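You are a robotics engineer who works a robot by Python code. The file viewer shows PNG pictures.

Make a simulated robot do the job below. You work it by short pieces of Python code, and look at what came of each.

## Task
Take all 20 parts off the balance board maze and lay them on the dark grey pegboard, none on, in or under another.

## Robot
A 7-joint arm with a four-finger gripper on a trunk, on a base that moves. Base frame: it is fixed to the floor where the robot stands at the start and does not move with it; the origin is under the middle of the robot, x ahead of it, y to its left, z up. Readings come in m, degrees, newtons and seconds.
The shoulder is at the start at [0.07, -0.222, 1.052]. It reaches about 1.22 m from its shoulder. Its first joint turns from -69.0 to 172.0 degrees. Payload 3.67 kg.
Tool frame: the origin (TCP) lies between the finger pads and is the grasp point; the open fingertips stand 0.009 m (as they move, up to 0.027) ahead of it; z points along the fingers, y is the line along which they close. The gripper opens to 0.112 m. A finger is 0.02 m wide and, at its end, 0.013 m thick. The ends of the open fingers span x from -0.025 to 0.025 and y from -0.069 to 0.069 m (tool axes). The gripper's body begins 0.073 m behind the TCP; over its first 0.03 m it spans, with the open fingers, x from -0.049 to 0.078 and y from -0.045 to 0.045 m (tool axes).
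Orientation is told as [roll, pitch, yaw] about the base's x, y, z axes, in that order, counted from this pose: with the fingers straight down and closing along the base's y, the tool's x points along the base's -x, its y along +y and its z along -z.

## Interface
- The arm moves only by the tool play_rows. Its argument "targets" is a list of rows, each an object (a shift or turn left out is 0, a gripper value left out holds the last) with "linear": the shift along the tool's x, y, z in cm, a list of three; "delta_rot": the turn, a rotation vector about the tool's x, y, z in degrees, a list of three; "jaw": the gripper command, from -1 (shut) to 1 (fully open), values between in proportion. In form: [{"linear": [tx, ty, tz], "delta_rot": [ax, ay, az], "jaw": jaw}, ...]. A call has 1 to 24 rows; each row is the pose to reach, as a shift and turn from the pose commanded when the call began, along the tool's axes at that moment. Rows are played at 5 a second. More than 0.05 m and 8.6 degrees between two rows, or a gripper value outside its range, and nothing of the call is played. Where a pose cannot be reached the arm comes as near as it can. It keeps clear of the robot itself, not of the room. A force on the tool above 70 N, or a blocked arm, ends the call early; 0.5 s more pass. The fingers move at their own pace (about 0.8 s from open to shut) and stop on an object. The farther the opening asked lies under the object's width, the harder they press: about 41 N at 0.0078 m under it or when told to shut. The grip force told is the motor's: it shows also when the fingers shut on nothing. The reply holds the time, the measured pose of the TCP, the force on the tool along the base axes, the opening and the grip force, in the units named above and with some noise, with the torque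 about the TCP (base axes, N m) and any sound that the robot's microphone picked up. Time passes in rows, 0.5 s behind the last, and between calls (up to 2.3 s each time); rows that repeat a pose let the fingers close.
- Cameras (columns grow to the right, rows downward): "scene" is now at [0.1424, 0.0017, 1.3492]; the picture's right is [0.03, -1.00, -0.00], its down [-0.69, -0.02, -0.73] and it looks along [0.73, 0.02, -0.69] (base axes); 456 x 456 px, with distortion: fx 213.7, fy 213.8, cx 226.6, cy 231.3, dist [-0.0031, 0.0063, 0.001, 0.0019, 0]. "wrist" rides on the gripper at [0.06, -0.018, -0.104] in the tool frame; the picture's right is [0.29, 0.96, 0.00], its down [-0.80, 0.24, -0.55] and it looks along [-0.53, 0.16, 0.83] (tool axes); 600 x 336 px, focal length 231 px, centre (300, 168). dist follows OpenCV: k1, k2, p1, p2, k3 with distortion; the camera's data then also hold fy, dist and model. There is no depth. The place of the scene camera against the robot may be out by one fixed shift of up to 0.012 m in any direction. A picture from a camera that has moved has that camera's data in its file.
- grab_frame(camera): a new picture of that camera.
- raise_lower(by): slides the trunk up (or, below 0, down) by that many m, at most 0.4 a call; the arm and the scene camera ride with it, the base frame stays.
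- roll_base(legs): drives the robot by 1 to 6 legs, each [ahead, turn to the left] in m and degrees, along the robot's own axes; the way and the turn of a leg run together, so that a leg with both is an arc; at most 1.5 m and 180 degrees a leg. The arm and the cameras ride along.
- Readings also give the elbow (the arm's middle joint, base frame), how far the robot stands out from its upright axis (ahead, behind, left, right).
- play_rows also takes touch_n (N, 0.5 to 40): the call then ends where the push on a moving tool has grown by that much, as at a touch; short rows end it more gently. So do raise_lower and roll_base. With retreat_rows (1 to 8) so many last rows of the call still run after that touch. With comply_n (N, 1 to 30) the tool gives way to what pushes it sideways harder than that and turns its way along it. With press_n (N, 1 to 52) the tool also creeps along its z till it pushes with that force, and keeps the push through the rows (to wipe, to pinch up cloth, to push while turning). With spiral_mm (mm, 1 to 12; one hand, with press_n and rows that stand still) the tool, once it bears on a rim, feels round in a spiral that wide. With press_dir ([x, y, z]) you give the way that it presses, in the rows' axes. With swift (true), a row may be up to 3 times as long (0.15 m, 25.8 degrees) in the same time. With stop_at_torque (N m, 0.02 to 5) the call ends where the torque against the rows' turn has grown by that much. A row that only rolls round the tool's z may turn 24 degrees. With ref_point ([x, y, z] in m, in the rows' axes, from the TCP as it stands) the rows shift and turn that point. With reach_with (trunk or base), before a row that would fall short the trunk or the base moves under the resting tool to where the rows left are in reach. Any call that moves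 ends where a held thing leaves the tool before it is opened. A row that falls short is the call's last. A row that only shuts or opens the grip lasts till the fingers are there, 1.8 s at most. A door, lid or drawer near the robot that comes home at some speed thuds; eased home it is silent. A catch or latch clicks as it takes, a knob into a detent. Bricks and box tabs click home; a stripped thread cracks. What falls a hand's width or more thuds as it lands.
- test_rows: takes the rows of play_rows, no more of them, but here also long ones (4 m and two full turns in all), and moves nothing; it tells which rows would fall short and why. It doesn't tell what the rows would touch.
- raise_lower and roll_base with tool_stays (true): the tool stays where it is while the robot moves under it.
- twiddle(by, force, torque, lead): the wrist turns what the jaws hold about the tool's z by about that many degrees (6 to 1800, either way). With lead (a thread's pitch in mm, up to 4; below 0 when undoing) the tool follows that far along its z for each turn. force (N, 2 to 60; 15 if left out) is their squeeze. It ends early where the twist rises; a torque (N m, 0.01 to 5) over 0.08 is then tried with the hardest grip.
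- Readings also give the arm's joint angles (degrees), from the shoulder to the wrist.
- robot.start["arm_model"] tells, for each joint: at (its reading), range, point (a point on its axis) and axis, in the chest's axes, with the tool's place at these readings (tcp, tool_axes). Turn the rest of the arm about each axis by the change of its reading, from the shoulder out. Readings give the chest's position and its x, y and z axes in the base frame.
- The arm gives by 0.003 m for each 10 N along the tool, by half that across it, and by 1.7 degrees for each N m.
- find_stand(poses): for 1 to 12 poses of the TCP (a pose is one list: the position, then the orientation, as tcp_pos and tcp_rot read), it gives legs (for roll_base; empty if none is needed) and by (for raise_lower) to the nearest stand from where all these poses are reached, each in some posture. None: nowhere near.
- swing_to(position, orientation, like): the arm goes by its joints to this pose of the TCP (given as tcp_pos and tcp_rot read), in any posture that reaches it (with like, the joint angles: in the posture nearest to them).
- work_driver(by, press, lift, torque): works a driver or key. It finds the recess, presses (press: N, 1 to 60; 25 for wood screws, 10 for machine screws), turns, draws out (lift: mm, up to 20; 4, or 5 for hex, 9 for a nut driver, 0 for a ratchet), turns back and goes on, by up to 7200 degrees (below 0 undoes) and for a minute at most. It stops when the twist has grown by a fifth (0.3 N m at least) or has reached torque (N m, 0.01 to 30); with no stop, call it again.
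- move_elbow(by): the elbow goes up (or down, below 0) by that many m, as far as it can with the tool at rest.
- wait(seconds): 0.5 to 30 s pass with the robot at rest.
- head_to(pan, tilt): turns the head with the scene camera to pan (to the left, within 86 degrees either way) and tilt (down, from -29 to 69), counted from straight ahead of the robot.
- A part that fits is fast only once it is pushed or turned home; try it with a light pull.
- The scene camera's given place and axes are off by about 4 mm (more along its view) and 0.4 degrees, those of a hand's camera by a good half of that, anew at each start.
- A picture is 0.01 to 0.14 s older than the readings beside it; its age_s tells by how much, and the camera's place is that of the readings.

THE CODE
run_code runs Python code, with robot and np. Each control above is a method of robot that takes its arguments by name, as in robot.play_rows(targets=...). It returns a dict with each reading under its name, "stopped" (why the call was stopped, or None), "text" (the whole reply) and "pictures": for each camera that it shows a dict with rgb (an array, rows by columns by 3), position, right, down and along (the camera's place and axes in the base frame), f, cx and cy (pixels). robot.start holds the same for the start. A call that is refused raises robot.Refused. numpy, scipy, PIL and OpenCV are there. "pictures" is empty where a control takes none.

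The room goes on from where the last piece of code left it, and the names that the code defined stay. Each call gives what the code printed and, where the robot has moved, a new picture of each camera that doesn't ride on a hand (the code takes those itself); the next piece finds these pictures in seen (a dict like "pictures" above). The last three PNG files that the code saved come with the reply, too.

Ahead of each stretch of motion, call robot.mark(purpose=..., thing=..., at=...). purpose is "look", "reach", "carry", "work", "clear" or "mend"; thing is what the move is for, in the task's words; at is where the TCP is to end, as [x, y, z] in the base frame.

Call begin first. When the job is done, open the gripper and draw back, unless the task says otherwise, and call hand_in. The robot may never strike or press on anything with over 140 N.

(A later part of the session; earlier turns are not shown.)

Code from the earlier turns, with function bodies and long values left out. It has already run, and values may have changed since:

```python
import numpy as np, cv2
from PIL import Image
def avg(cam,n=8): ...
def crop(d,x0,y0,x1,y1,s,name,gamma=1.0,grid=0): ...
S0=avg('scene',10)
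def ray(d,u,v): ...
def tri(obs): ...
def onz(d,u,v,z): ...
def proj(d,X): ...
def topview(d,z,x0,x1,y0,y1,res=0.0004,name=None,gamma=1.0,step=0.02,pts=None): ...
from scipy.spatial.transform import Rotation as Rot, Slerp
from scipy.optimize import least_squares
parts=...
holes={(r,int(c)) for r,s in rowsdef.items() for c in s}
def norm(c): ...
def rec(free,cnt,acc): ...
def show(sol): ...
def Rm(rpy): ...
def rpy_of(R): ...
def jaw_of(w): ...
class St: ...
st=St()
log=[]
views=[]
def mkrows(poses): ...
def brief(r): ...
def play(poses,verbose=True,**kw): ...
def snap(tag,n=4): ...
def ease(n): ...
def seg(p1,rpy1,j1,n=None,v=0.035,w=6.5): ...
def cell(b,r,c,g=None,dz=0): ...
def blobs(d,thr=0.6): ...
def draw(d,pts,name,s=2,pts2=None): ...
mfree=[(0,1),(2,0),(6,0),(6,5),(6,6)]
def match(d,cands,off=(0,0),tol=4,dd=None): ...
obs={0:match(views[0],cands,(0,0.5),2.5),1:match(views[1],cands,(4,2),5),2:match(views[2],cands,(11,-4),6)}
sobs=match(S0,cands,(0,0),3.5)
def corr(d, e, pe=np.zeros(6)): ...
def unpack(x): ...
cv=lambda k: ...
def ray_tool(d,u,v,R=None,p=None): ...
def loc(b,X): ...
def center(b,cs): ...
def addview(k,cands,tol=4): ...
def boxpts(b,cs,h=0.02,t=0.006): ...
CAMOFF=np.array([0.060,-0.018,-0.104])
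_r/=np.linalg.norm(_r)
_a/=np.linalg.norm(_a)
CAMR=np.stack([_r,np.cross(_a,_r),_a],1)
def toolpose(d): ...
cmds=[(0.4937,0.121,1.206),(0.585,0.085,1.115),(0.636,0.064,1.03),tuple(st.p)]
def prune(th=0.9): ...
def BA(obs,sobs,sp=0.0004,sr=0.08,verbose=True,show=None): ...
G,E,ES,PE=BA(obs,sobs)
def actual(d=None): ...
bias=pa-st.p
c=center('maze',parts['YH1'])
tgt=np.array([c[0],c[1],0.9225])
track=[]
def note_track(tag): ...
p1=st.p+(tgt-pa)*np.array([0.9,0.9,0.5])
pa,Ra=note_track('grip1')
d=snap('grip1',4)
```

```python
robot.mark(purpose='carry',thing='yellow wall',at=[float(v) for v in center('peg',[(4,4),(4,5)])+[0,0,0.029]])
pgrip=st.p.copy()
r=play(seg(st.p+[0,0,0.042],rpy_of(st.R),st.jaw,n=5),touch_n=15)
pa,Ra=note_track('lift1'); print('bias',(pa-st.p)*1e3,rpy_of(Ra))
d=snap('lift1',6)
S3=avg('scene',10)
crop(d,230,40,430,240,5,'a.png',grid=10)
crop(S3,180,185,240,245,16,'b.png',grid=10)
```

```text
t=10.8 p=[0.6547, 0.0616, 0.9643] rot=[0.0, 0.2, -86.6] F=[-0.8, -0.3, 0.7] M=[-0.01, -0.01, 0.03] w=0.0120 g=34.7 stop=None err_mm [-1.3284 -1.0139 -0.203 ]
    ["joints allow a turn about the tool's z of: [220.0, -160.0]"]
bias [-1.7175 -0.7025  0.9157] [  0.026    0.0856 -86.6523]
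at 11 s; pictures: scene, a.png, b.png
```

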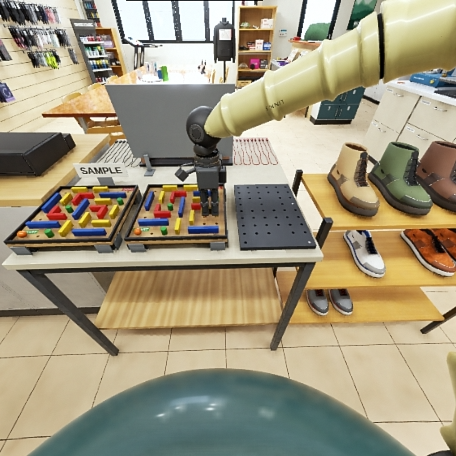

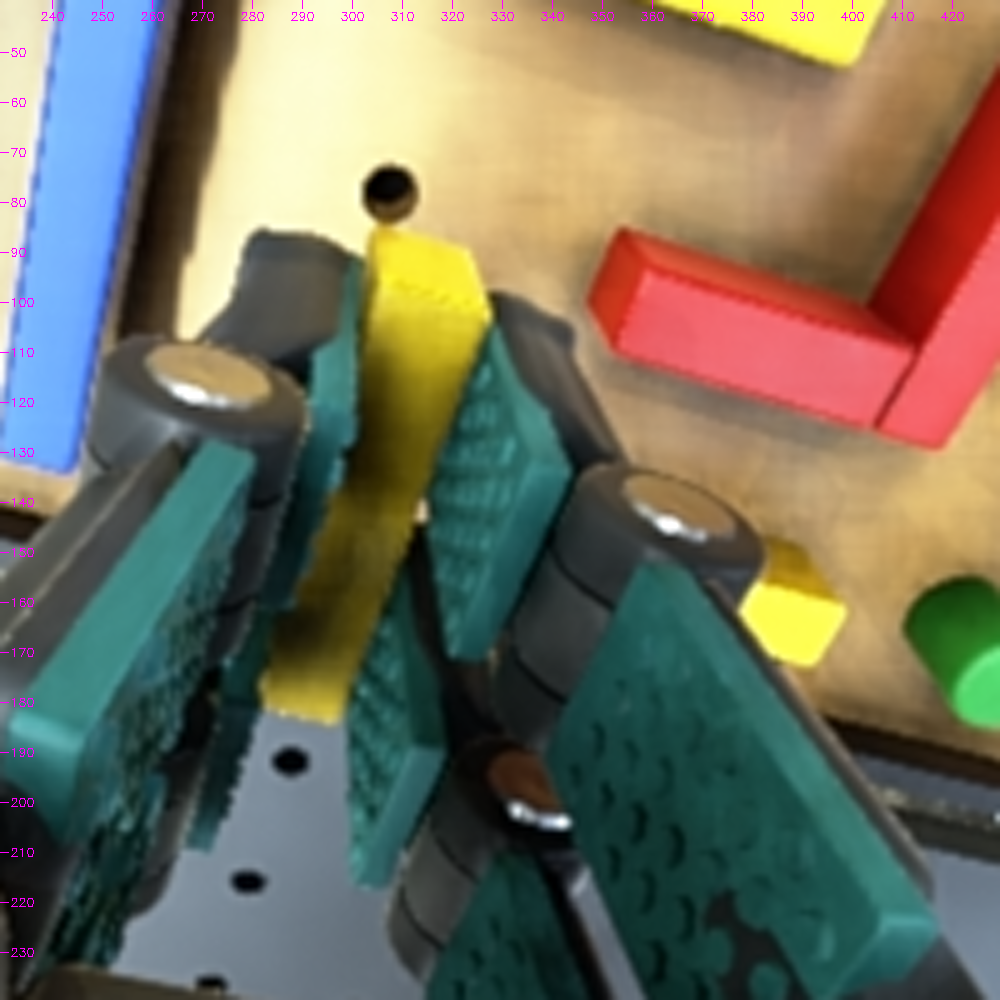

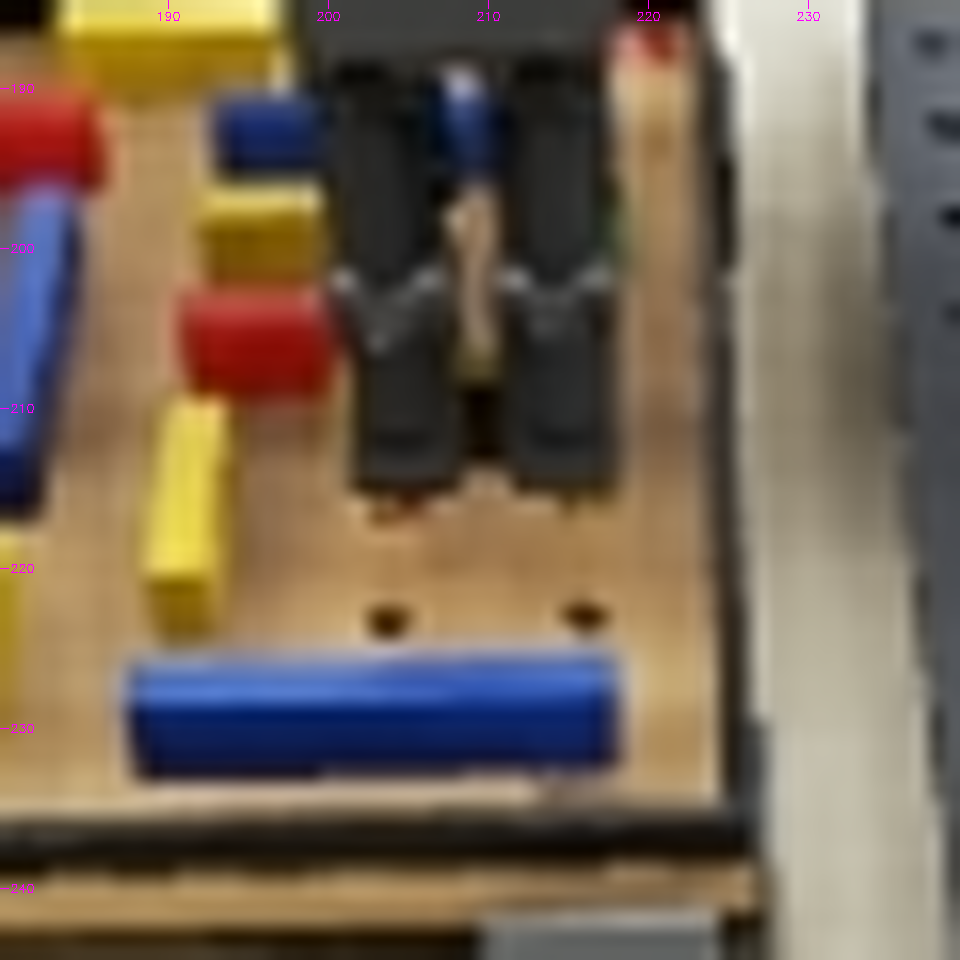

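```python
def fillet(pts,rad):
    pts=[np.array(p,float) for p in pts]; out=[pts[0]]
    for i in range(1,len(pts)-1):
        a,b,c=pts[i-1],pts[i],pts[i+1]; la,lc=np.linalg.norm(a-b),np.linalg.norm(c-b)
        ra,rc=rad[i-1]; ra=min(ra,la*(1 if i==1 else .5)); rc=min(rc,lc*(1 if i==len(pts)-2 else .5))
        A=b+(a-b)/la*ra; C=b+(c-b)/lc*rc
        for t in np.linspace(0,1,25): out.append((1-t)**2*A+2*t*(1-t)*b+t*t*C)
    out.append(pts[-1]); out=np.array(out)
    s=np.r_[0,np.cumsum(np.linalg.norm(np.diff(out,axis=0),axis=1))]
    keep=np.r_[True,np.diff(s)>1e-7]; return out[keep],s[keep]
def fly(pts,rad,rpy1=None,j1=None,vmax=0.042,v0=0.008,v1=0.006,acc=0.010,rot=(0.15,0.85),jw=(0.1,0.7),nmin=0):
    # smooth path from the commanded pose through pts; steps per row grow from v0 and shrink to v1
    P,s=fillet([st.p]+list(pts),rad); L=s[-1]
    R1=st.R if rpy1 is None else Rm(rpy1); j1=st.jaw if j1 is None else j1
    ss=np.linspace(0,L,600); v=np.minimum.reduce([np.full(600,vmax),np.sqrt(v0**2+2*acc*ss),np.sqrt(v1**2+2*acc*(L-ss))])
    T=np.r_[0,np.cumsum(np.diff(ss)/(0.5*(v[1:]+v[:-1])))]
    ang=np.degrees(np.linalg.norm(Rot.from_matrix(st.R.T@R1).as_rotvec()))
    n=int(max(np.ceil(T[-1]),nmin,np.ceil(ang/8.2*1.15/(rot[1]-rot[0]))))
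    sl=Slerp([0,1],Rot.from_matrix([st.R,R1])); out=[]
    for k in range(1,n+1):
        f=k/n; sk=np.interp(f*T[-1],T,ss); p=np.array([np.interp(sk,s,P[:,i]) for i in range(3)])
        a=np.clip((f-rot[0])/(rot[1]-rot[0]),0,1); a=0.75*a+0.25*(3*a*a-2*a**3); b=np.clip((f-jw[0])/(jw[1]-jw[0]),0,1)
        out.append((p,sl(min(a,1)).as_matrix(),st.jaw+(j1-st.jaw)*b))
    return out
dst=[(4,4),(4,5)]
shift=center('peg',dst)-center('maze',parts['YH1']); pplace=pgrip+shift; print(pplace)
hov=pplace+[0,0,0.022]
rows=fly([np.r_[hov[:2],st.p[2]],hov],[(0.11,0.04)])
print(len(rows))
r=play(rows)
pa,Ra=note_track('hov1'); print('bias',(pa-st.p)*1e3,rpy_of(Ra))
d=snap('hov1',6)
S4=avg('scene',10)
crop(d,0,0,600,336,2,'a.png',grid=50)
crop(S4,255,170,315,230,16,'b.png',grid=10,gamma=0.8)
```

```text
[ 0.7725 -0.221   0.8946]
11
t=13.3 p=[0.7721, -0.2206, 0.9154] rot=[0.0, 0.2, -86.6] F=[0.3, -0.1, 0.2] M=[-0.03, -0.03, -0.03] w=0.0120 g=34.6 stop=None err_mm [-0.4185  0.3868 -1.1924]
    ["joints allow a turn about the tool's z of: [250.0, -130.0]"]
bias [ 0.5217  0.5369 -1.3123] [  0.0724   0.0409 -86.6129]
at 13 s; pictures: scene, a.png, b.png
```

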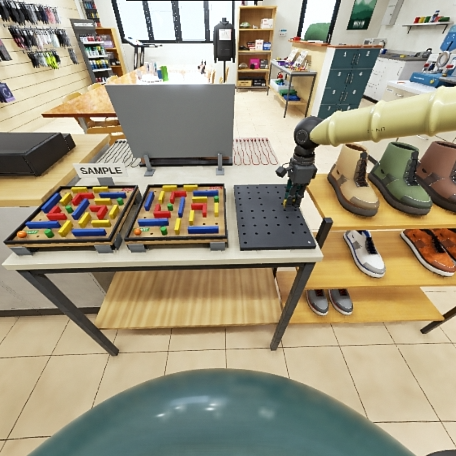

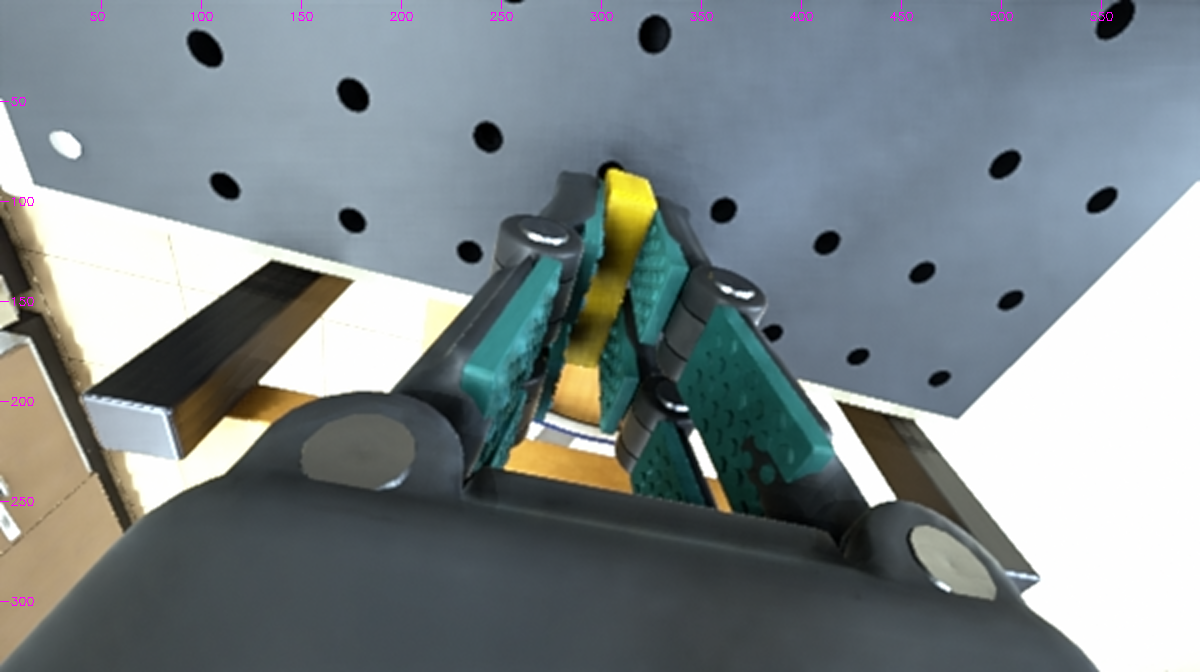

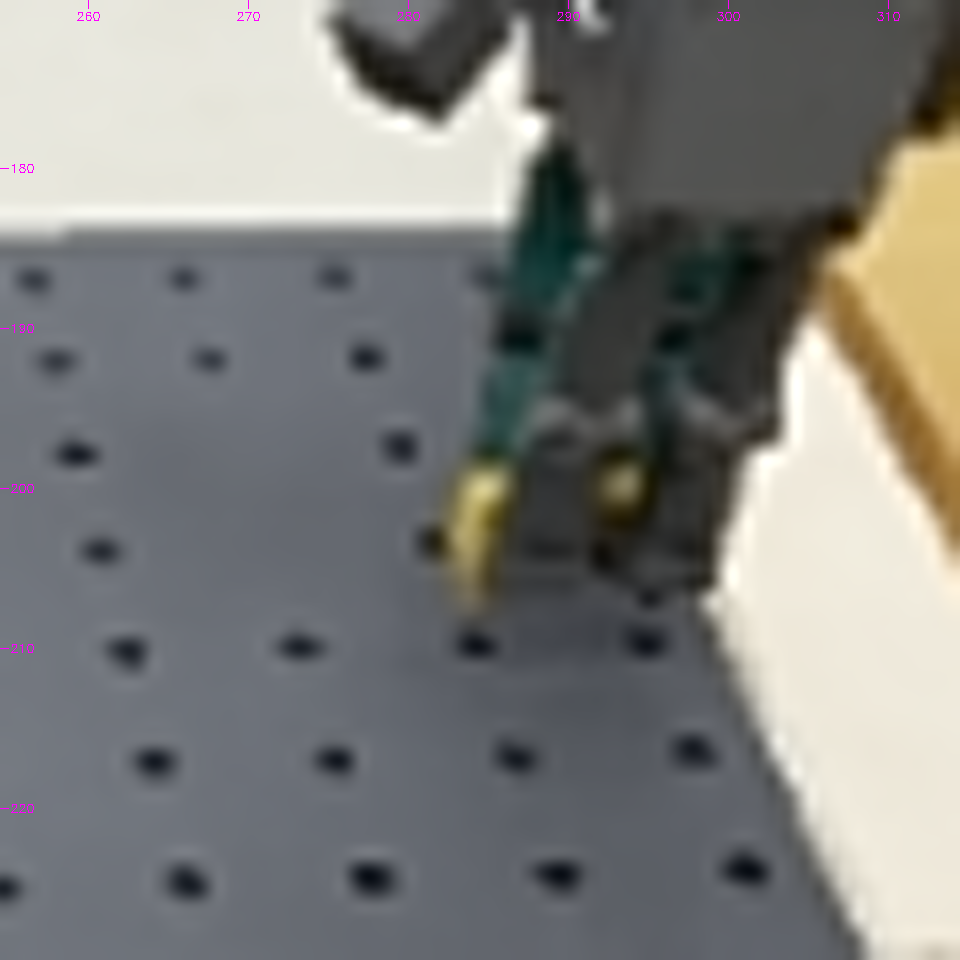

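```python
def pnp(d,ob,sp=0.0015,sr=0.15,verbose=True):
    P=np.array([cell(*c) for c,u in ob]);U=np.array([u for c,u in ob])
    f=lambda x: np.r_[((proj(corr(d,E,x),P)-U)/0.2).ravel(),x[:3]/sp,x[3:]/np.radians(sr)]
    s=least_squares(f,np.zeros(6),loss='soft_l1',f_scale=2,x_scale='jac')
    rr=np.linalg.norm(proj(corr(d,E,s.x),P)-U,axis=1)
    if verbose: print('pnp n',len(ob),'rms %.2f max %.2f'%(np.sqrt((rr**2).mean()),rr.max()),np.round(s.x[:3]*1e3,2),np.round(np.degrees(s.x[3:]),2))
    return s.x,rr
k=len(views)-1
mfree+= [(1,5),(1,6)]
cands=[('maze',)+c for c in mfree]+[('peg',)+c for c in sorted(holes)]
obs[k]=match(views[k],cands,(0,0),5,dd=cv(k)); print([c for c,u in obs[k]])
obs[k-1]=match(views[k-1],cands,(0,0),5,dd=cv(k-1)); print([c for c,u in obs[k-1]])
x,rr=pnp(views[k],obs[k]);print(rr)
x,rr=pnp(views[k-1],obs[k-1]);print(rr)
G,E,ES,PE=BA(obs,sobs,sp=0.001,sr=0.08)
prune(0.8)
G,E,ES,PE=BA(obs,sobs,sp=0.001,sr=0.08)
crop(views[k],265,70,345,200,8,'a.png',grid=10)
```

```text
[('peg', 1, 4), ('peg', 1, 5), ('peg', 2, 4), ('peg', 2, 5), ('peg', 3, 4), ('peg', 3, 5), ('peg', 4, 3), ('peg', 5, 4), ('peg', 6, 4), ('peg', 7, 3), ('peg', 7, 4), ('peg', 7, 5), ('peg', 8, 3), ('peg', 8, 4), ('peg', 8, 5)]
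[('maze', 6, 5), ('maze', 6, 6), ('maze', 1, 5), ('peg', 2, 0), ('peg', 2, 1), ('peg', 4, 0), ('peg', 7, 0), ('peg', 8, 0), ('peg', 8, 2)]
pnp n 15 rms 0.07 max 0.11 [0.38 0.6  0.55] [0.02 0.09 0.02]
[0.0807 0.0691 0.0522 0.1068 0.0895 0.0573 0.0834 0.1081 0.03   0.0264
 0.0444 0.114  0.0915 0.0098 0.0563]
pnp n 9 rms 1.87 max 5.44 [ 0.32  0.7  -0.61] [-0.13 -0.1   0.02]
[0.0536 0.1525 0.1723 0.3473 0.3305 5.4441 0.4    0.383  1.0956]
maze [0.7286 0.1682 0.894  3.3768] [0.001  0.001  0.0026 0.1628] 
peg [ 0.7663 -0.14    0.866   3.324 ] [0.0009 0.0011 0.0026 0.1575] 
e mm [0.2725 1.9161 1.3078] [-0.3033  0.1635 -0.002 ] [0.8618 1.6522 2.1824]
0 start 11 rms 0.14 max 0.34 [0.18 0.42 0.46] [ 0.05 -0.02  0.02]
1 in1 20 rms 0.17 max 0.51 [-0.12 -0.29 -0.76] [-0.02  0.03  0.  ]
2 in2 12 rms 0.10 max 0.16 [ 0.26 -0.11 -0.29] [ 0.02 -0.03 -0.01]
3 in3 7 rms 0.05 max 0.08 [-0.48 -0.3   0.51] [-0.    0.01 -0.04]
6 lift1 9 rms 1.87 max 5.45 [ 0.31  0.09 -0.23] [-0.04 -0.04  0.01]
7 hov1 15 rms 0.08 max 0.12 [-0.06  0.26  0.27] [0.   0.05 0.03]
maze [0.7287 0.1682 0.8939 3.3975] [0.001  0.001  0.0026 0.1629] 
peg [ 0.7662 -0.14    0.866   3.3277] [0.0009 0.0011 0.0026 0.1576] 
e mm [0.2446 1.9178 1.304 ] [-0.2911  0.1658 -0.0144] [0.8624 1.6533 2.1825]
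0 start 11 rms 0.15 max 0.35 [0.18 0.43 0.48] [ 0.05 -0.02  0.01]
1 in1 20 rms 0.16 max 0.50 [-0.12 -0.31 -0.77] [-0.02  0.02 -0.01]
2 in2 12 rms 0.11 max 0.17 [ 0.22 -0.07 -0.19] [ 0.02 -0.03 -0.02]
3 in3 7 rms 0.08 max 0.14 [-0.56 -0.22  0.58] [-0.01  0.01 -0.04]
6 lift1 7 rms 0.11 max 0.15 [ 0.46  0.01 -0.37] [-0.02 -0.03  0.05]
7 hov1 15 rms 0.08 max 0.12 [-0.09  0.23  0.24] [0.   0.04 0.02]
at 13 s; pictures: a.png
```

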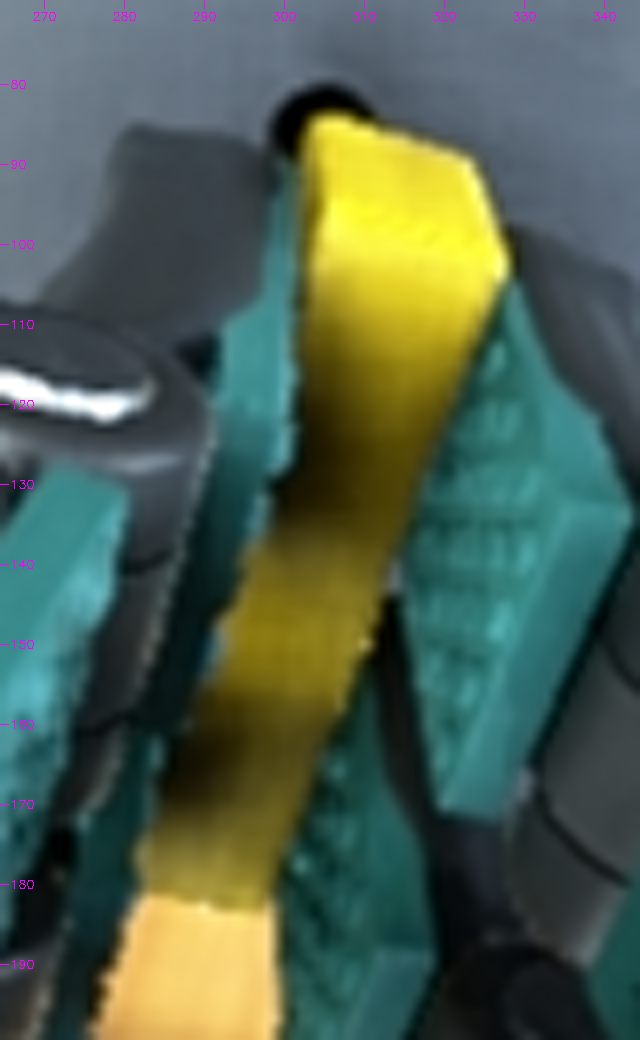

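```python
def vtool(k):
    # tool pose from vision (camera pose fixed by the holes, nominal mount with the fitted error)
    d=corr(views[k],np.zeros(6),PE.get(k,np.zeros(6)));return toolpose(d)
def toolcam():
    d={'position':CAMOFF,'right':CAMR[:,0],'down':CAMR[:,1],'along':CAMR[:,2],'f':230.9,'cx':300.,'cy':168.}
    return corr(d,E)
TC=toolcam()
U=np.array([(303.5,83.7),(323.5,89.3),(328.3,102.5),(298.5,183.5),(282,180.8)])
def mdl(x,L=.026,T=.006,H=.02): return np.array([(L,-T,0),(L,T,0),(L,T,-H),(-L,T,-H),(-L,-T,-H)])+x[:3]
for L in (0.025,0.026,0.027):
    s=least_squares(lambda x:(proj(TC,mdl(x,L))-U).ravel(),[0,0,0.028]);print(L,s.x*1e3,np.round(s.fun,1))
s=least_squares(lambda x:(proj(TC,mdl(np.r_[x[:2],0.029],x[2],x[3],x[4]))-U).ravel(),[0,0,.026,.006,.02]);print(s.x*1e3,np.round(s.fun,1))
for k in (6,7):
    p,R=vtool(k)
    c=center('maze',parts['YH1']) if k==6 else center('peg',dst)
    print(k,'target in tool frame',R.T@(c-p)*1e3,rpy_of(R))
for k in (4,5):
    obs[k]=match(views[k],cands,(0,0),5,dd=cv(k)); print([c for c,u in obs[k]])
    x,rr=pnp(views[k],obs[k],sp=0.0006,sr=0.06);PE[k]=x;p,R=vtool(k);print(k,R.T@(center('maze',parts['YH1'])-p)*1e3)
```

```text
0.025 [ 3.462   0.3036 22.6223] [ 0.5  0.2  1.7  1.3  0.9  0.1  0.   0.2 -3.5 -1.9]
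0.026 [ 1.5797  0.9206 26.3457] [ 1.   0.4  1.6  1.3  0.6 -0.3 -0.3  0.2 -3.1 -1.7]
0.027 [-0.3085  1.5395 30.0843] [ 1.4  0.6  1.4  1.3  0.3 -0.7 -0.7  0.3 -2.9 -1.5]
[ 2.0939  1.027  25.3572  5.4081 24.4088] [ 2.  -0.2  0.3 -0.1 -0.1  0.8 -0.6  0.4 -1.7 -1.1]
6 target in tool frame [ 1.6823 -0.1033 71.1914] [  0.0567   0.0678 -86.6051]
7 target in tool frame [ 0.3973 -2.0397 49.5213] [  0.0311   0.0452 -86.5939]
[('peg', 2, 0), ('peg', 8, 0)]
pnp n 2 rms 0.03 max 0.04 [-0.45  0.09 -0.36] [ 0.01  0.02 -0.01]
4 [ 0.5958  2.7787 29.6656]
[('peg', 2, 0), ('peg', 8, 0)]
pnp n 2 rms 0.18 max 0.22 [-1.14  0.29 -0.61] [ 0.03 -0.   -0.06]
5 [ 1.0096  0.1577 28.8185]
at 13 s; pictures: none, as the robot has not moved
```

```python
inhand=np.array([0.0012,0.0001,0.029])
p,R=vtool(7); dlt=center('peg',dst)-(p+R@inhand); print(dlt*1e3)
p0=st.p.copy(); Rt=Rm([0,0,G['peg'][3]-90])
poses=[(p0+dlt*np.array([a,a,b]),Rt,st.jaw) for a,b in [(0.8,0.2),(1,0.4),(1,0.6),(1,0.8),(1,1.0)]]
r=play(poses,touch_n=5)
pa,Ra=note_track('down1')
def look(tag,n=4,tol=5,verbose=True):
    d=snap(tag,n);k=len(views)-1
    cands=[('maze',)+c for c in mfree]+[('peg',)+c for c in sorted(holes-used)]
    ob=match(d,cands,(0,0),tol,dd=corr(d,E))
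    x=np.zeros(6)
    while len(ob):
        x,rr=pnp(d,ob,sp=0.0007,sr=0.07,verbose=False)
        if rr.max()<0.6:break
        ob.pop(int(rr.argmax()));x=np.zeros(6)
    obs[k]=ob;PE[k]=x;p,R=vtool(k)
    d['cmd']=st.p.copy();d['cmdR']=st.R.copy();d['q']=st.last['joint angles'];d['vp']=p;d['vR']=R
    if verbose: print('view',k,tag,'n',len(ob),'pe',np.round(x[:3]*1e3,2),'bias',np.round((p-st.p)*1e3,2),'rpy',np.round(rpy_of(R),2))
    return d,p,R
used=set()
d,p,R=look('down1')
print('target-piece (base mm)',(center('peg',dst)-(p+R@inhand))*1e3, 'planned cmd',poses[-1][0])
crop(d,200,20,440,220,5,'a.png',grid=10)
```

```text
[ -2.0781  -0.9116 -20.5231]
t=14.7 p=[0.77, -0.2211, 0.8969] rot=[-0.1, 0.1, -86.7] F=[-0.4, 0.2, 0.4] M=[0.0, -0.01, 0.01] w=0.0120 g=34.5 stop=None err_mm [-0.4404  0.7984  0.8308]
    ["joints allow a turn about the tool's z of: [250.0, -130.0]"]
view 8 down1 n 14 pe [0.33 0.74 0.43] bias [ 0.58  1.33 -0.43] rpy [ -0.04   0.08 -86.65]
target-piece (base mm) [-0.1728 -0.5613 -0.6585] planned cmd [ 0.7704 -0.2219  0.8961]
at 15 s; pictures: scene, a.png
```

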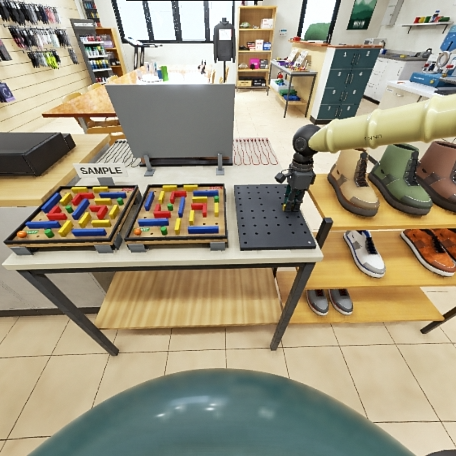

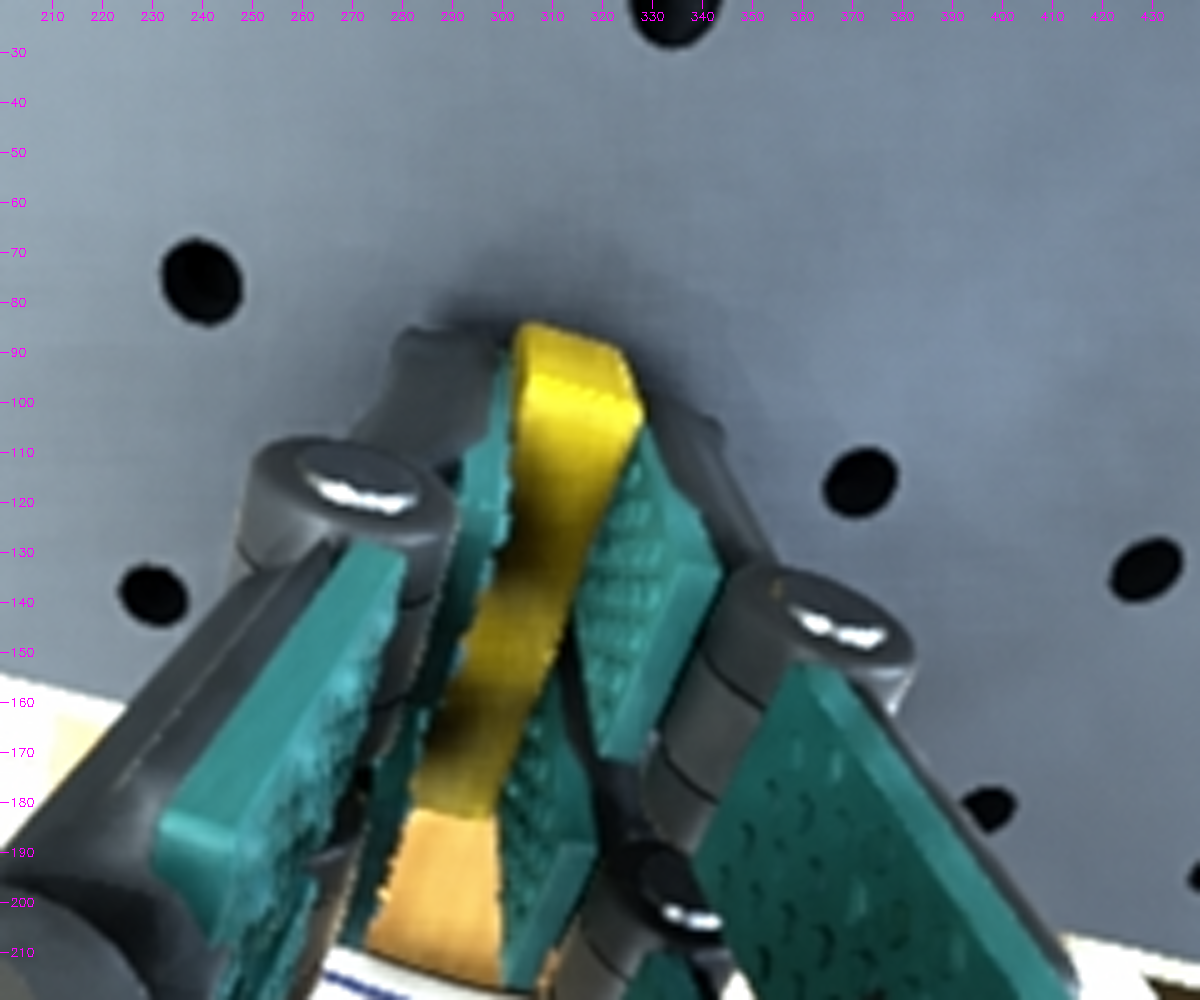

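```python
crop(views[2],440,150,510,200,12,'a.png',grid=5,gamma=0.7)
crop(views[3],470,190,540,240,12,'b.png',grid=5,gamma=0.7)
crop(views[3],180,110,260,170,12,'c.png',grid=5,gamma=0.7)
```

```text
at 15 s; pictures: a.png, b.png, c.png
```

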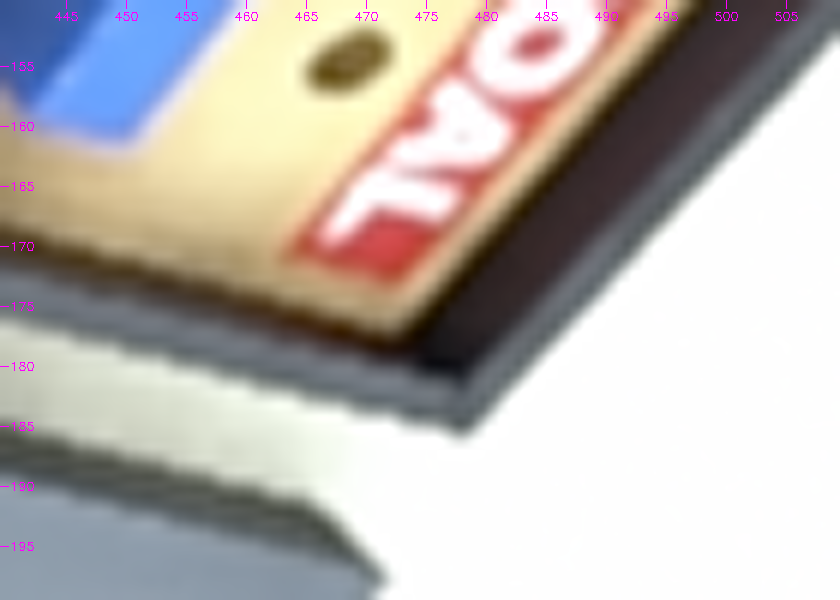

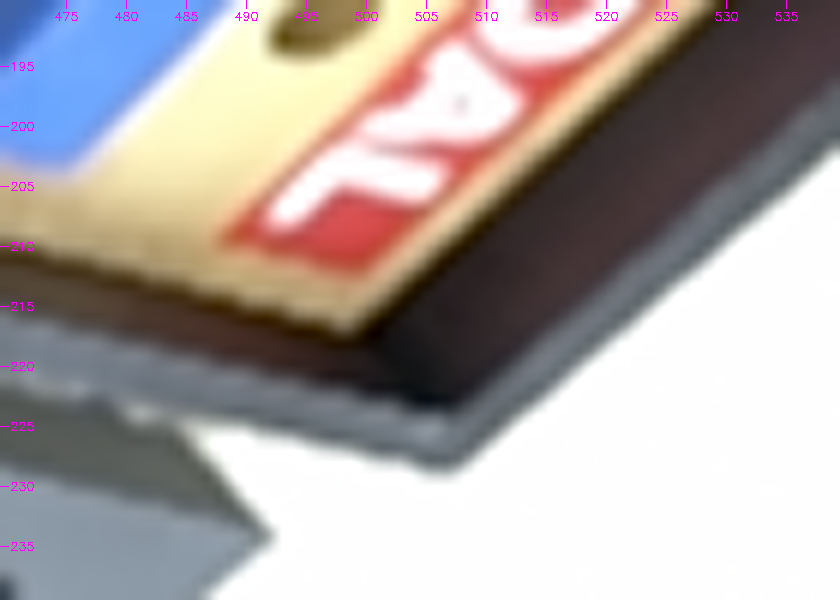

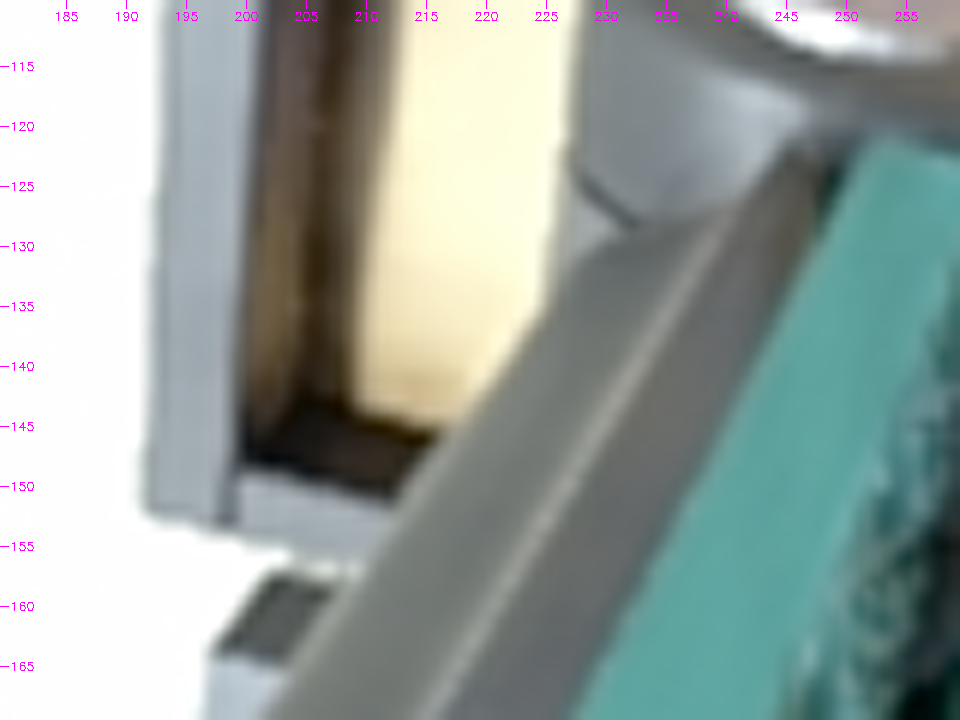

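```python
for k,uv in [(2,(472.7,177.7)),(3,(498.8,217.6)),(3,(205,143.5))]:
    b=onz(cv(k),*uv,G['maze'][2]);print(k,loc('maze',b))
    for h in (0.008,0.01,0.012,0.014): print('   ',h,proj(cv(k),b+[0,0,h]))
# finger outer shape, from the start scene picture and the hand picture
for uv in [(356,108),(266,81),(263.5,88),(262,96),(254,101)]:
    o,r=ray_tool(cv(2),*uv); print(uv,o+r*(0.024-o[0])/r[0])
```

```text
2 [ 0.1478 -0.1476  0.    ]
    0.008 [[476.6481 181.4635]]
    0.01 [[477.6635 182.4315]]
    0.012 [[478.6906 183.4106]]
    0.014 [[479.7297 184.4011]]
3 [ 0.1481 -0.1479  0.    ]
    0.008 [[504.55   223.5101]]
    0.01 [[506.0398 225.0414]]
    0.012 [[507.5515 226.5951]]
    0.014 [[509.0855 228.1718]]
3 [-0.1459 -0.1477  0.    ]
    0.008 [[201.5387 148.2512]]
    0.01 [[200.6336 149.4936]]
    0.012 [[199.7116 150.7591]]
    0.014 [[198.7724 152.0484]]
(356, 108) [0.024  0.0278 0.0267]
(266, 81) [ 0.024  -0.0252  0.0255]
(263.5, 88) [ 0.024  -0.0247  0.012 ]
(262, 96) [ 0.024  -0.0238 -0.0002]
(254, 101) [ 0.024  -0.0259 -0.0092]
at 15 s; pictures: none, as the robot has not moved
```

```python
ZG=0.032   # floor of the board, along the tool's z, at a grasp
WOPEN=0.022
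L_=lambda v:[round(float(x),4) for x in v]
names={'Y':'yellow wall','B':'blue wall','L':'red corner wall','G':'green post','b':'orange ball'}
def clear(name,w=WOPEN,up=0.026,dz=0.0):
    p=st.p+[0,0,dz]; robot.mark(purpose='clear',thing=names[name[0]],at=L_(p+[0,0,up]))
    j=jaw_of(w); rows=[(st.p.copy(),st.R,j)]+[(p+[0,0,up*s],st.R,j) for s in (0.3,0.7,1.0)]
    return play(rows)
def gpoint(b,cs,off=(0,0)):
    # grasp point on the board's surface: middle of the cells plus an offset along the grid (rows, cols)
    m=np.mean(cs,0)+np.array(off); return cell(b,*m)
def reach(name,gp,yaw,w=WOPEN,zg=ZG,ztop=0.978,**kw):
    tgt=gp+[0,0,zg]; robot.mark(purpose='reach',thing=names[name[0]]+' on the maze',at=L_(tgt))
    D=np.linalg.norm(tgt[:2]-st.p[:2])
    rows=fly([np.r_[st.p[:2],ztop],np.r_[tgt[:2],ztop],tgt],[(0.05,0.05),(0.06,0.022)],rpy1=(0,0,yaw),j1=jaw_of(w),v0=0.012,v1=0.005,acc=0.008,rot=(0.08,0.75),**kw)
    r=play(rows); d,p,R=look('at_'+name)
    e=R.T@(gp-p); print('rows',len(rows),'grasp point in tool (mm)',np.round(e*1e3,2))
    return d,p,R
used|=set(dst); done=['YH1']
clear('YH1')
gp=gpoint('maze',parts['YH2'])
d,p,R=reach('YH2',gp,G['maze'][3]-90)
crop(d,0,0,600,336,2,'a.png',grid=50)
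```

```text
t=16.2 p=[0.7685, -0.222, 0.9217] rot=[0.0, 0.2, -86.6] F=[-0.4, -1.5, -0.8] M=[0.02, 0.0, 0.0] w=0.0226 g=0.0 stop=None err_mm [-1.9404 -0.1016 -0.3692]
    ["joints allow a turn about the tool's z of: [250.0, -130.0]"]
t=19.4 p=[0.7727, 0.1094, 0.9268] rot=[0.0, 0.2, -86.6] F=[0.2, 0.3, -0.2] M=[-0.01, 0.0, 0.05] w=0.0226 g=0.0 stop=None err_mm [ 0.5436 -1.3169  0.9134]
    ["joints allow a turn about the tool's z of: [220.0, -140.0]"]
view 9 at_YH2 n 4 pe [-0.7  -0.22 -0.15] bias [0.44 0.53 1.25] rpy [  0.02   0.11 -86.65]
rows 14 grasp point in tool (mm) [-0.56 -0.48 33.25]
at 19 s; pictures: scene, a.png
```

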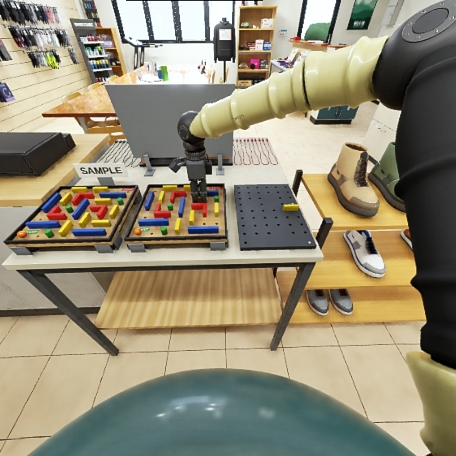

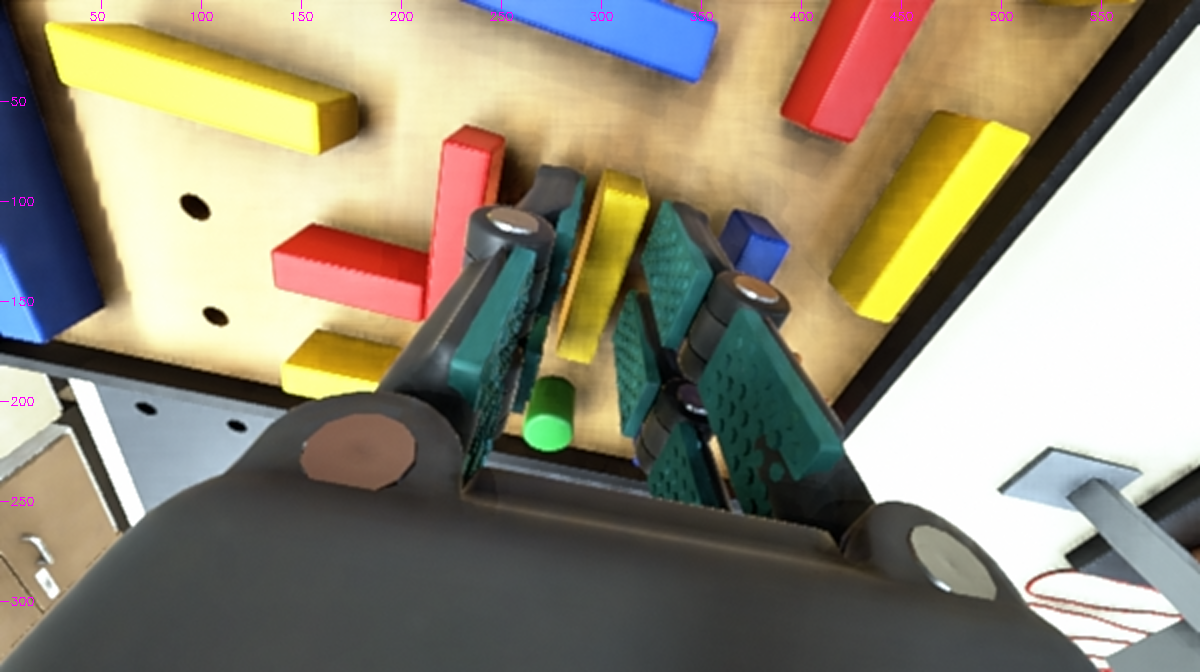

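```python
print(st.last['joint angles'],st.last['elbow'])
def grip(name,gp,R,p,w=0.005,cx=0.0):
    e=R.T@(gp-p); sh=R@np.array([cx*e[0],e[1],0])
    if np.linalg.norm(sh)<0.0007: rows=[(st.p.copy(),st.R,jaw_of(w))]
    else: rows=[(st.p+sh,st.R,jaw_of(0.017)),(st.p+sh,st.R,jaw_of(w))]
    r=play(rows); d,p,R=look('grip_'+name)
    ih=R.T@(gp-p); print('in hand (mm)',np.round(ih*1e3,2))
    return d,ih,r
def carry(name,dp,yaw,ih,hover=0.017,ztop=0.978):
    Rt=Rm([0,0,yaw]); tgt=dp-Rt@ih
    robot.mark(purpose='carry',thing=names[name[0]]+' to the pegboard',at=L_(tgt))
    h=tgt+[0,0,hover]
    rows=fly([np.r_[st.p[:2],ztop],np.r_[h[:2],ztop],h],[(0.028,0.05),(0.06,0.04)],rpy1=(0,0,yaw),v0=0.005,v1=0.006,acc=0.008,rot=(0.25,0.8))
    r=play(rows)
    for c in parts[name]:
        if c not in mfree: mfree.append(c)
    d,p,R=look('hov_'+name); dl=dp-(p+R@ih); print('rows',len(rows),'to go (mm)',np.round(dl*1e3,2))
    return d,dl,R
def lower(name,dp,yaw,ih,dl,R,extra=0.0003,touch=5):
    p0=st.p.copy(); dl=dl-[0,0,extra]
    dy=yaw-rpy_of(R)[2]; Rt=Rot.from_euler('z',dy if abs(dy)>0.15 else 0,degrees=True).as_matrix()@st.R
    poses=[(p0+dl*np.array([a,a,b]),Rt,st.jaw) for a,b in [(1,0.22),(1,0.48),(1,0.74),(1,1.0)]]
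    r=play(poses,touch_n=touch); d,p,R=look('down_'+name)
    rest=dp-(p+R@ih); print('left (mm)',np.round(rest*1e3,2))
    return d,rest,r
def tile(ds,name,box=(200,20,440,220),s=2.5):
    ims=[cv2.resize(np.clip(d['rgb'][box[1]:box[3],box[0]:box[2]],0,255).astype(np.uint8),None,fx=s,fy=s,interpolation=cv2.INTER_CUBIC) for d in ds]
    Image.fromarray(np.hstack(ims)).save(name)
dest={'YH1':[(4,4),(4,5)],'YH2':[(4,2),(4,3)],'YH3':[(4,0),(4,1)],'YH4':[(7,2),(7,3)],
'BH3':[(8,1),(8,2),(8,3)],'BH2':[(3,0),(3,1),(3,2)],'BH1':[(2,0),(2,1),(2,2)],
'LA':[(7,0),(7,1),(8,0)],'LB':[(6,2),(6,1),(5,2)],'LC':[(8,4),(8,5),(7,4)],
'YV1':[(2,3),(3,3)],'YV2':[(5,4),(6,4)],'YV3':[(6,5),(7,5)],'YV4':[(5,0),(6,0)],
'BV1':[(1,5),(2,5),(3,5)],'BV2':[(1,4),(2,4),(3,4)],'G1':[(0,0)],'G2':[(1,0)],'G3':[(1,2)],'ball':[(1,1)]}
assert sorted(c for v in dest.values() for c in v)==sorted(holes)
name='YH2'
dg,ih,r=grip(name,gp,R,p)
assert 0.010<r['grip_width']<0.014
dp=gpoint('peg',dest[name]); yawP=G['peg'][3]-90
dh,dl,R=carry(name,dp,yawP,ih)
tile([dg,dh],'a.png')
```

```text
[122.9, 7.7, 54.1, 85.8, 128.3, 66.8, -34.1] [0.5182, -0.2608, 1.3156]
t=20.2 p=[0.7726, 0.1092, 0.927] rot=[-0.1, 0.1, -86.7] F=[-0.7, -0.2, 0.5] M=[0.0, 0.0, -0.02] w=0.0119 g=34.9 stop=None err_mm [ 0.4436 -1.5169  1.1134]
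    ['mean force: [0.02, -0.46, 0.04]', "joints allow a turn about the tool's z of: [220.0, -140.0]"]
view 10 grip_YH2 n 4 pe [-0.73 -0.34 -0.08] bias [0.38 0.23 1.5 ] rpy [  0.     0.13 -86.66]
in hand (mm) [-0.28 -0.39 33.5 ]
t=23.0 p=[0.7657, -0.1399, 0.9166] rot=[-0.1, 0.1, -86.7] F=[0.4, -1.0, -0.3] M=[-0.01, 0.0, 0.01] w=0.0119 g=33.7 stop=None err_mm [-0.8837 -0.1795  0.1205]
    ["joints allow a turn about the tool's z of: [240.0, -130.0]"]
view 11 hov_YH2 n 20 pe [ 0.45  0.99 -1.26] bias [-0.33  0.78  0.42] rpy [ -0.05   0.12 -86.62]
rows 12 to go (mm) [  0.36  -0.85 -17.42]
at 23 s; pictures: scene, a.png
```

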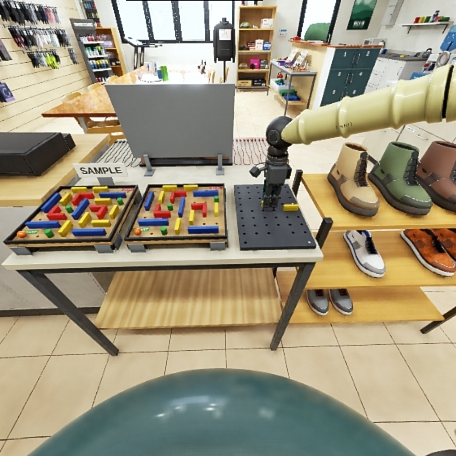

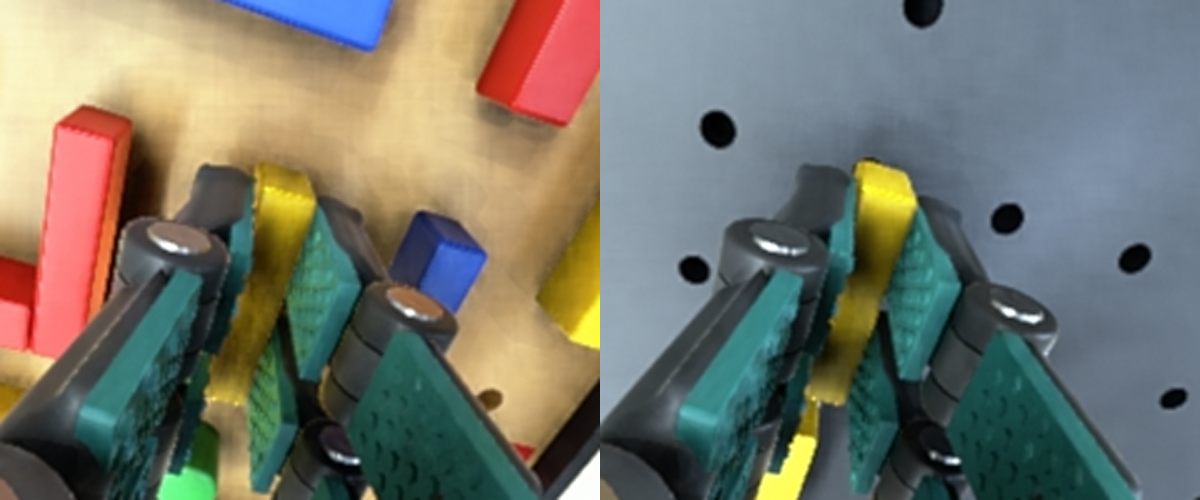

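```python
ih[1]=0; dl=dp-(dh['vp']+dh['vR']@ih)
dd,rest,r=lower(name,dp,yawP,ih,dl,R)
tile([dh,dd],'a.png')
```

```text
t=24.2 p=[0.7671, -0.141, 0.8977] rot=[-0.1, 0.1, -86.7] F=[-1.3, 0.2, -1.0] M=[0.01, 0.0, 0.01] w=0.0119 g=34.1 stop=None err_mm [ 0.5481 -0.4051 -1.0599]
    ["joints allow a turn about the tool's z of: [240.0, -130.0]"]
view 12 down_YH2 n 18 pe [-0.71  0.83 -0.46] bias [0.1  0.09 0.42] rpy [ -0.1    0.12 -86.67]
left (mm) [-0.39  0.7   0.3 ]
at 24 s; pictures: scene, a.png
```

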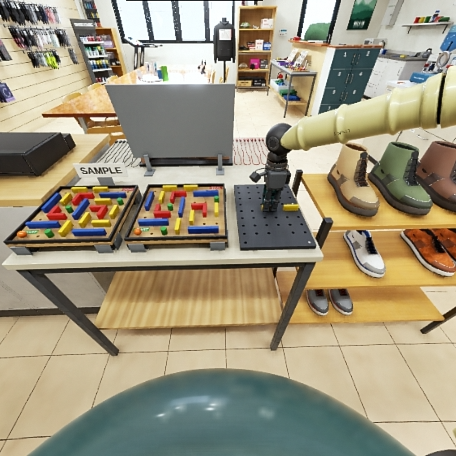

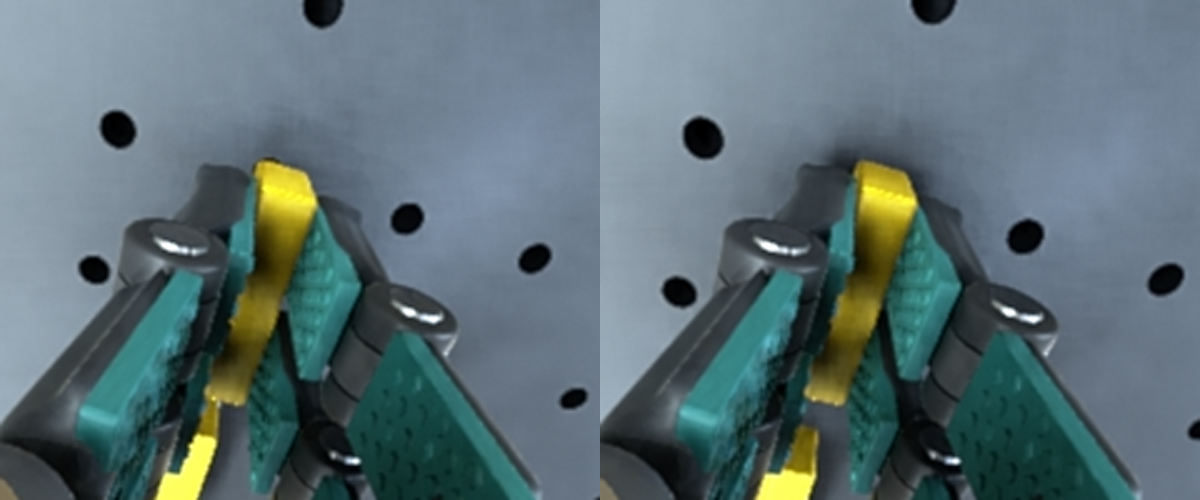

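```python
def finish(name,w=WOPEN):
    global used
    clear(name,w); used|=set(dest[name]); done.append(name)
def cycle(name,yoff,w=WOPEN,wr=(0.010,0.014),sel=None,off=(0,0),zg=ZG):
    global gp,dp,ih,yawP,da,dg,dh,dd,rest
    src=parts[name] if sel is None else [parts[name][i] for i in sel]
    dst=dest[name] if sel is None else [dest[name][i] for i in sel]
    gp=gpoint('maze',src,off); dp=gpoint('peg',dst,off); yawP=G['peg'][3]+yoff
    da,p,R=reach(name,gp,G['maze'][3]+yoff,w,zg)
    e=R.T@(gp-p)
    if st.last['stopped'] or np.abs(e[:2]).max()>0.0035 or np.linalg.norm(st.last['contact_force'])>4: tile([da],'a.png'); print('HALT at reach'); return False
    dg,ih,r=grip(name,gp,R,p)
    if not wr[0]<r['grip_width']<wr[1]: tile([da,dg],'a.png'); print('HALT at grip'); return False
    ih[1]=0
    dh,dl,R=carry(name,dp,yawP,ih)
    if st.last['stopped'] or abs(st.last['grip_width']-r['grip_width'])>0.001 or np.abs(dl[:2]).max()>0.004: tile([da,dg,dh],'a.png'); print('HALT at hover'); return False
    dd,rest,r=lower(name,dp,yawP,ih,dl,R)
    tile([dg,dh,dd],'a.png',box=(220,0,420,240),s=2.5)
    ok=abs(rest[2])<0.002
    print('OK' if ok else 'NOT DOWN'); return ok
finish('YH2')
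cycle('BH3',-90)
```

```text
t=25.7 p=[0.7656, -0.142, 0.9244] rot=[-0.1, 0.2, -86.7] F=[-0.3, -1.0, 0.5] M=[0.02, -0.02, 0.01] w=0.0227 g=0.1 stop=None err_mm [-0.9519 -1.4051 -0.3599]
    ["joints allow a turn about the tool's z of: [240.0, -130.0]"]
t=28.4 p=[0.8133, 0.0908, 0.9257] rot=[-0.1, 0.1, -86.7] F=[0.7, 0.5, 0.1] M=[0.0, 0.0, 0.03] w=0.0227 g=0.1 stop=None err_mm [ 0.0285 -2.3225 -0.1866]
    ["joints allow a turn about the tool's z of: [230.0, -140.0]"]
view 13 at_BH3 n 9 pe [-1.04  1.56 -0.42] bias [ 0.18 -0.75 -0.09] rpy [ -0.11   0.15 -86.62]
rows 11 grasp point in tool (mm) [ 0.67 -0.08 31.91]
t=29.2 p=[0.8132, 0.0904, 0.9258] rot=[-0.3, 0.0, -86.7] F=[-1.5, 1.3, -0.3] M=[0.05, 0.03, -0.01] w=0.0124 g=33.8 stop=None err_mm [-0.0715 -2.7225 -0.0866]
    ['mean force: [-0.97, -0.16, 0.06]', "joints allow a turn about the tool's z of: [230.0, -140.0]"]
view 14 grip_BH3 n 9 pe [-1.29  0.08  0.01] bias [ 0.2  -1.24 -0.2 ] rpy [ -0.2    0.16 -86.68]
in hand (mm) [ 1.16 -0.02 31.8 ]
t=32.0 p=[0.924, -0.1131, 0.9143] rot=[-0.2, 0.0, -86.7] F=[0.8, 0.9, 0.0] M=[-0.01, 0.01, 0.0] w=0.0124 g=34.3 stop=None err_mm [-0.8487 -1.1684 -0.4837]
    ["joints allow a turn about the tool's z of: [240.0, -120.0]"]
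view 15 hov_BH3 n 8 pe [ 0.8   0.65 -0.41] bias [-0.32  0.14 -1.3 ] rpy [ -0.23   0.13 -86.65]
rows 12 to go (mm) [  0.45  -0.2  -15.71]
t=33.2 p=[0.9249, -0.1128, 0.8971] rot=[-0.2, 0.0, -86.7] F=[-0.5, 0.3, -0.2] M=[0.01, -0.03, -0.02] w=0.0124 g=33.5 stop=None err_mm [-0.4028 -0.664  -1.6763]
    ["joints allow a turn about the tool's z of: [240.0, -120.0]"]
view 16 down_BH3 n 5 pe [-0.7   0.71 -0.59] bias [-0.4   0.47 -1.07] rpy [ -0.14   0.16 -86.64]
left (mm) [ 0.03 -0.35  0.08]
OK
at 33 s; pictures: scene, a.png
```

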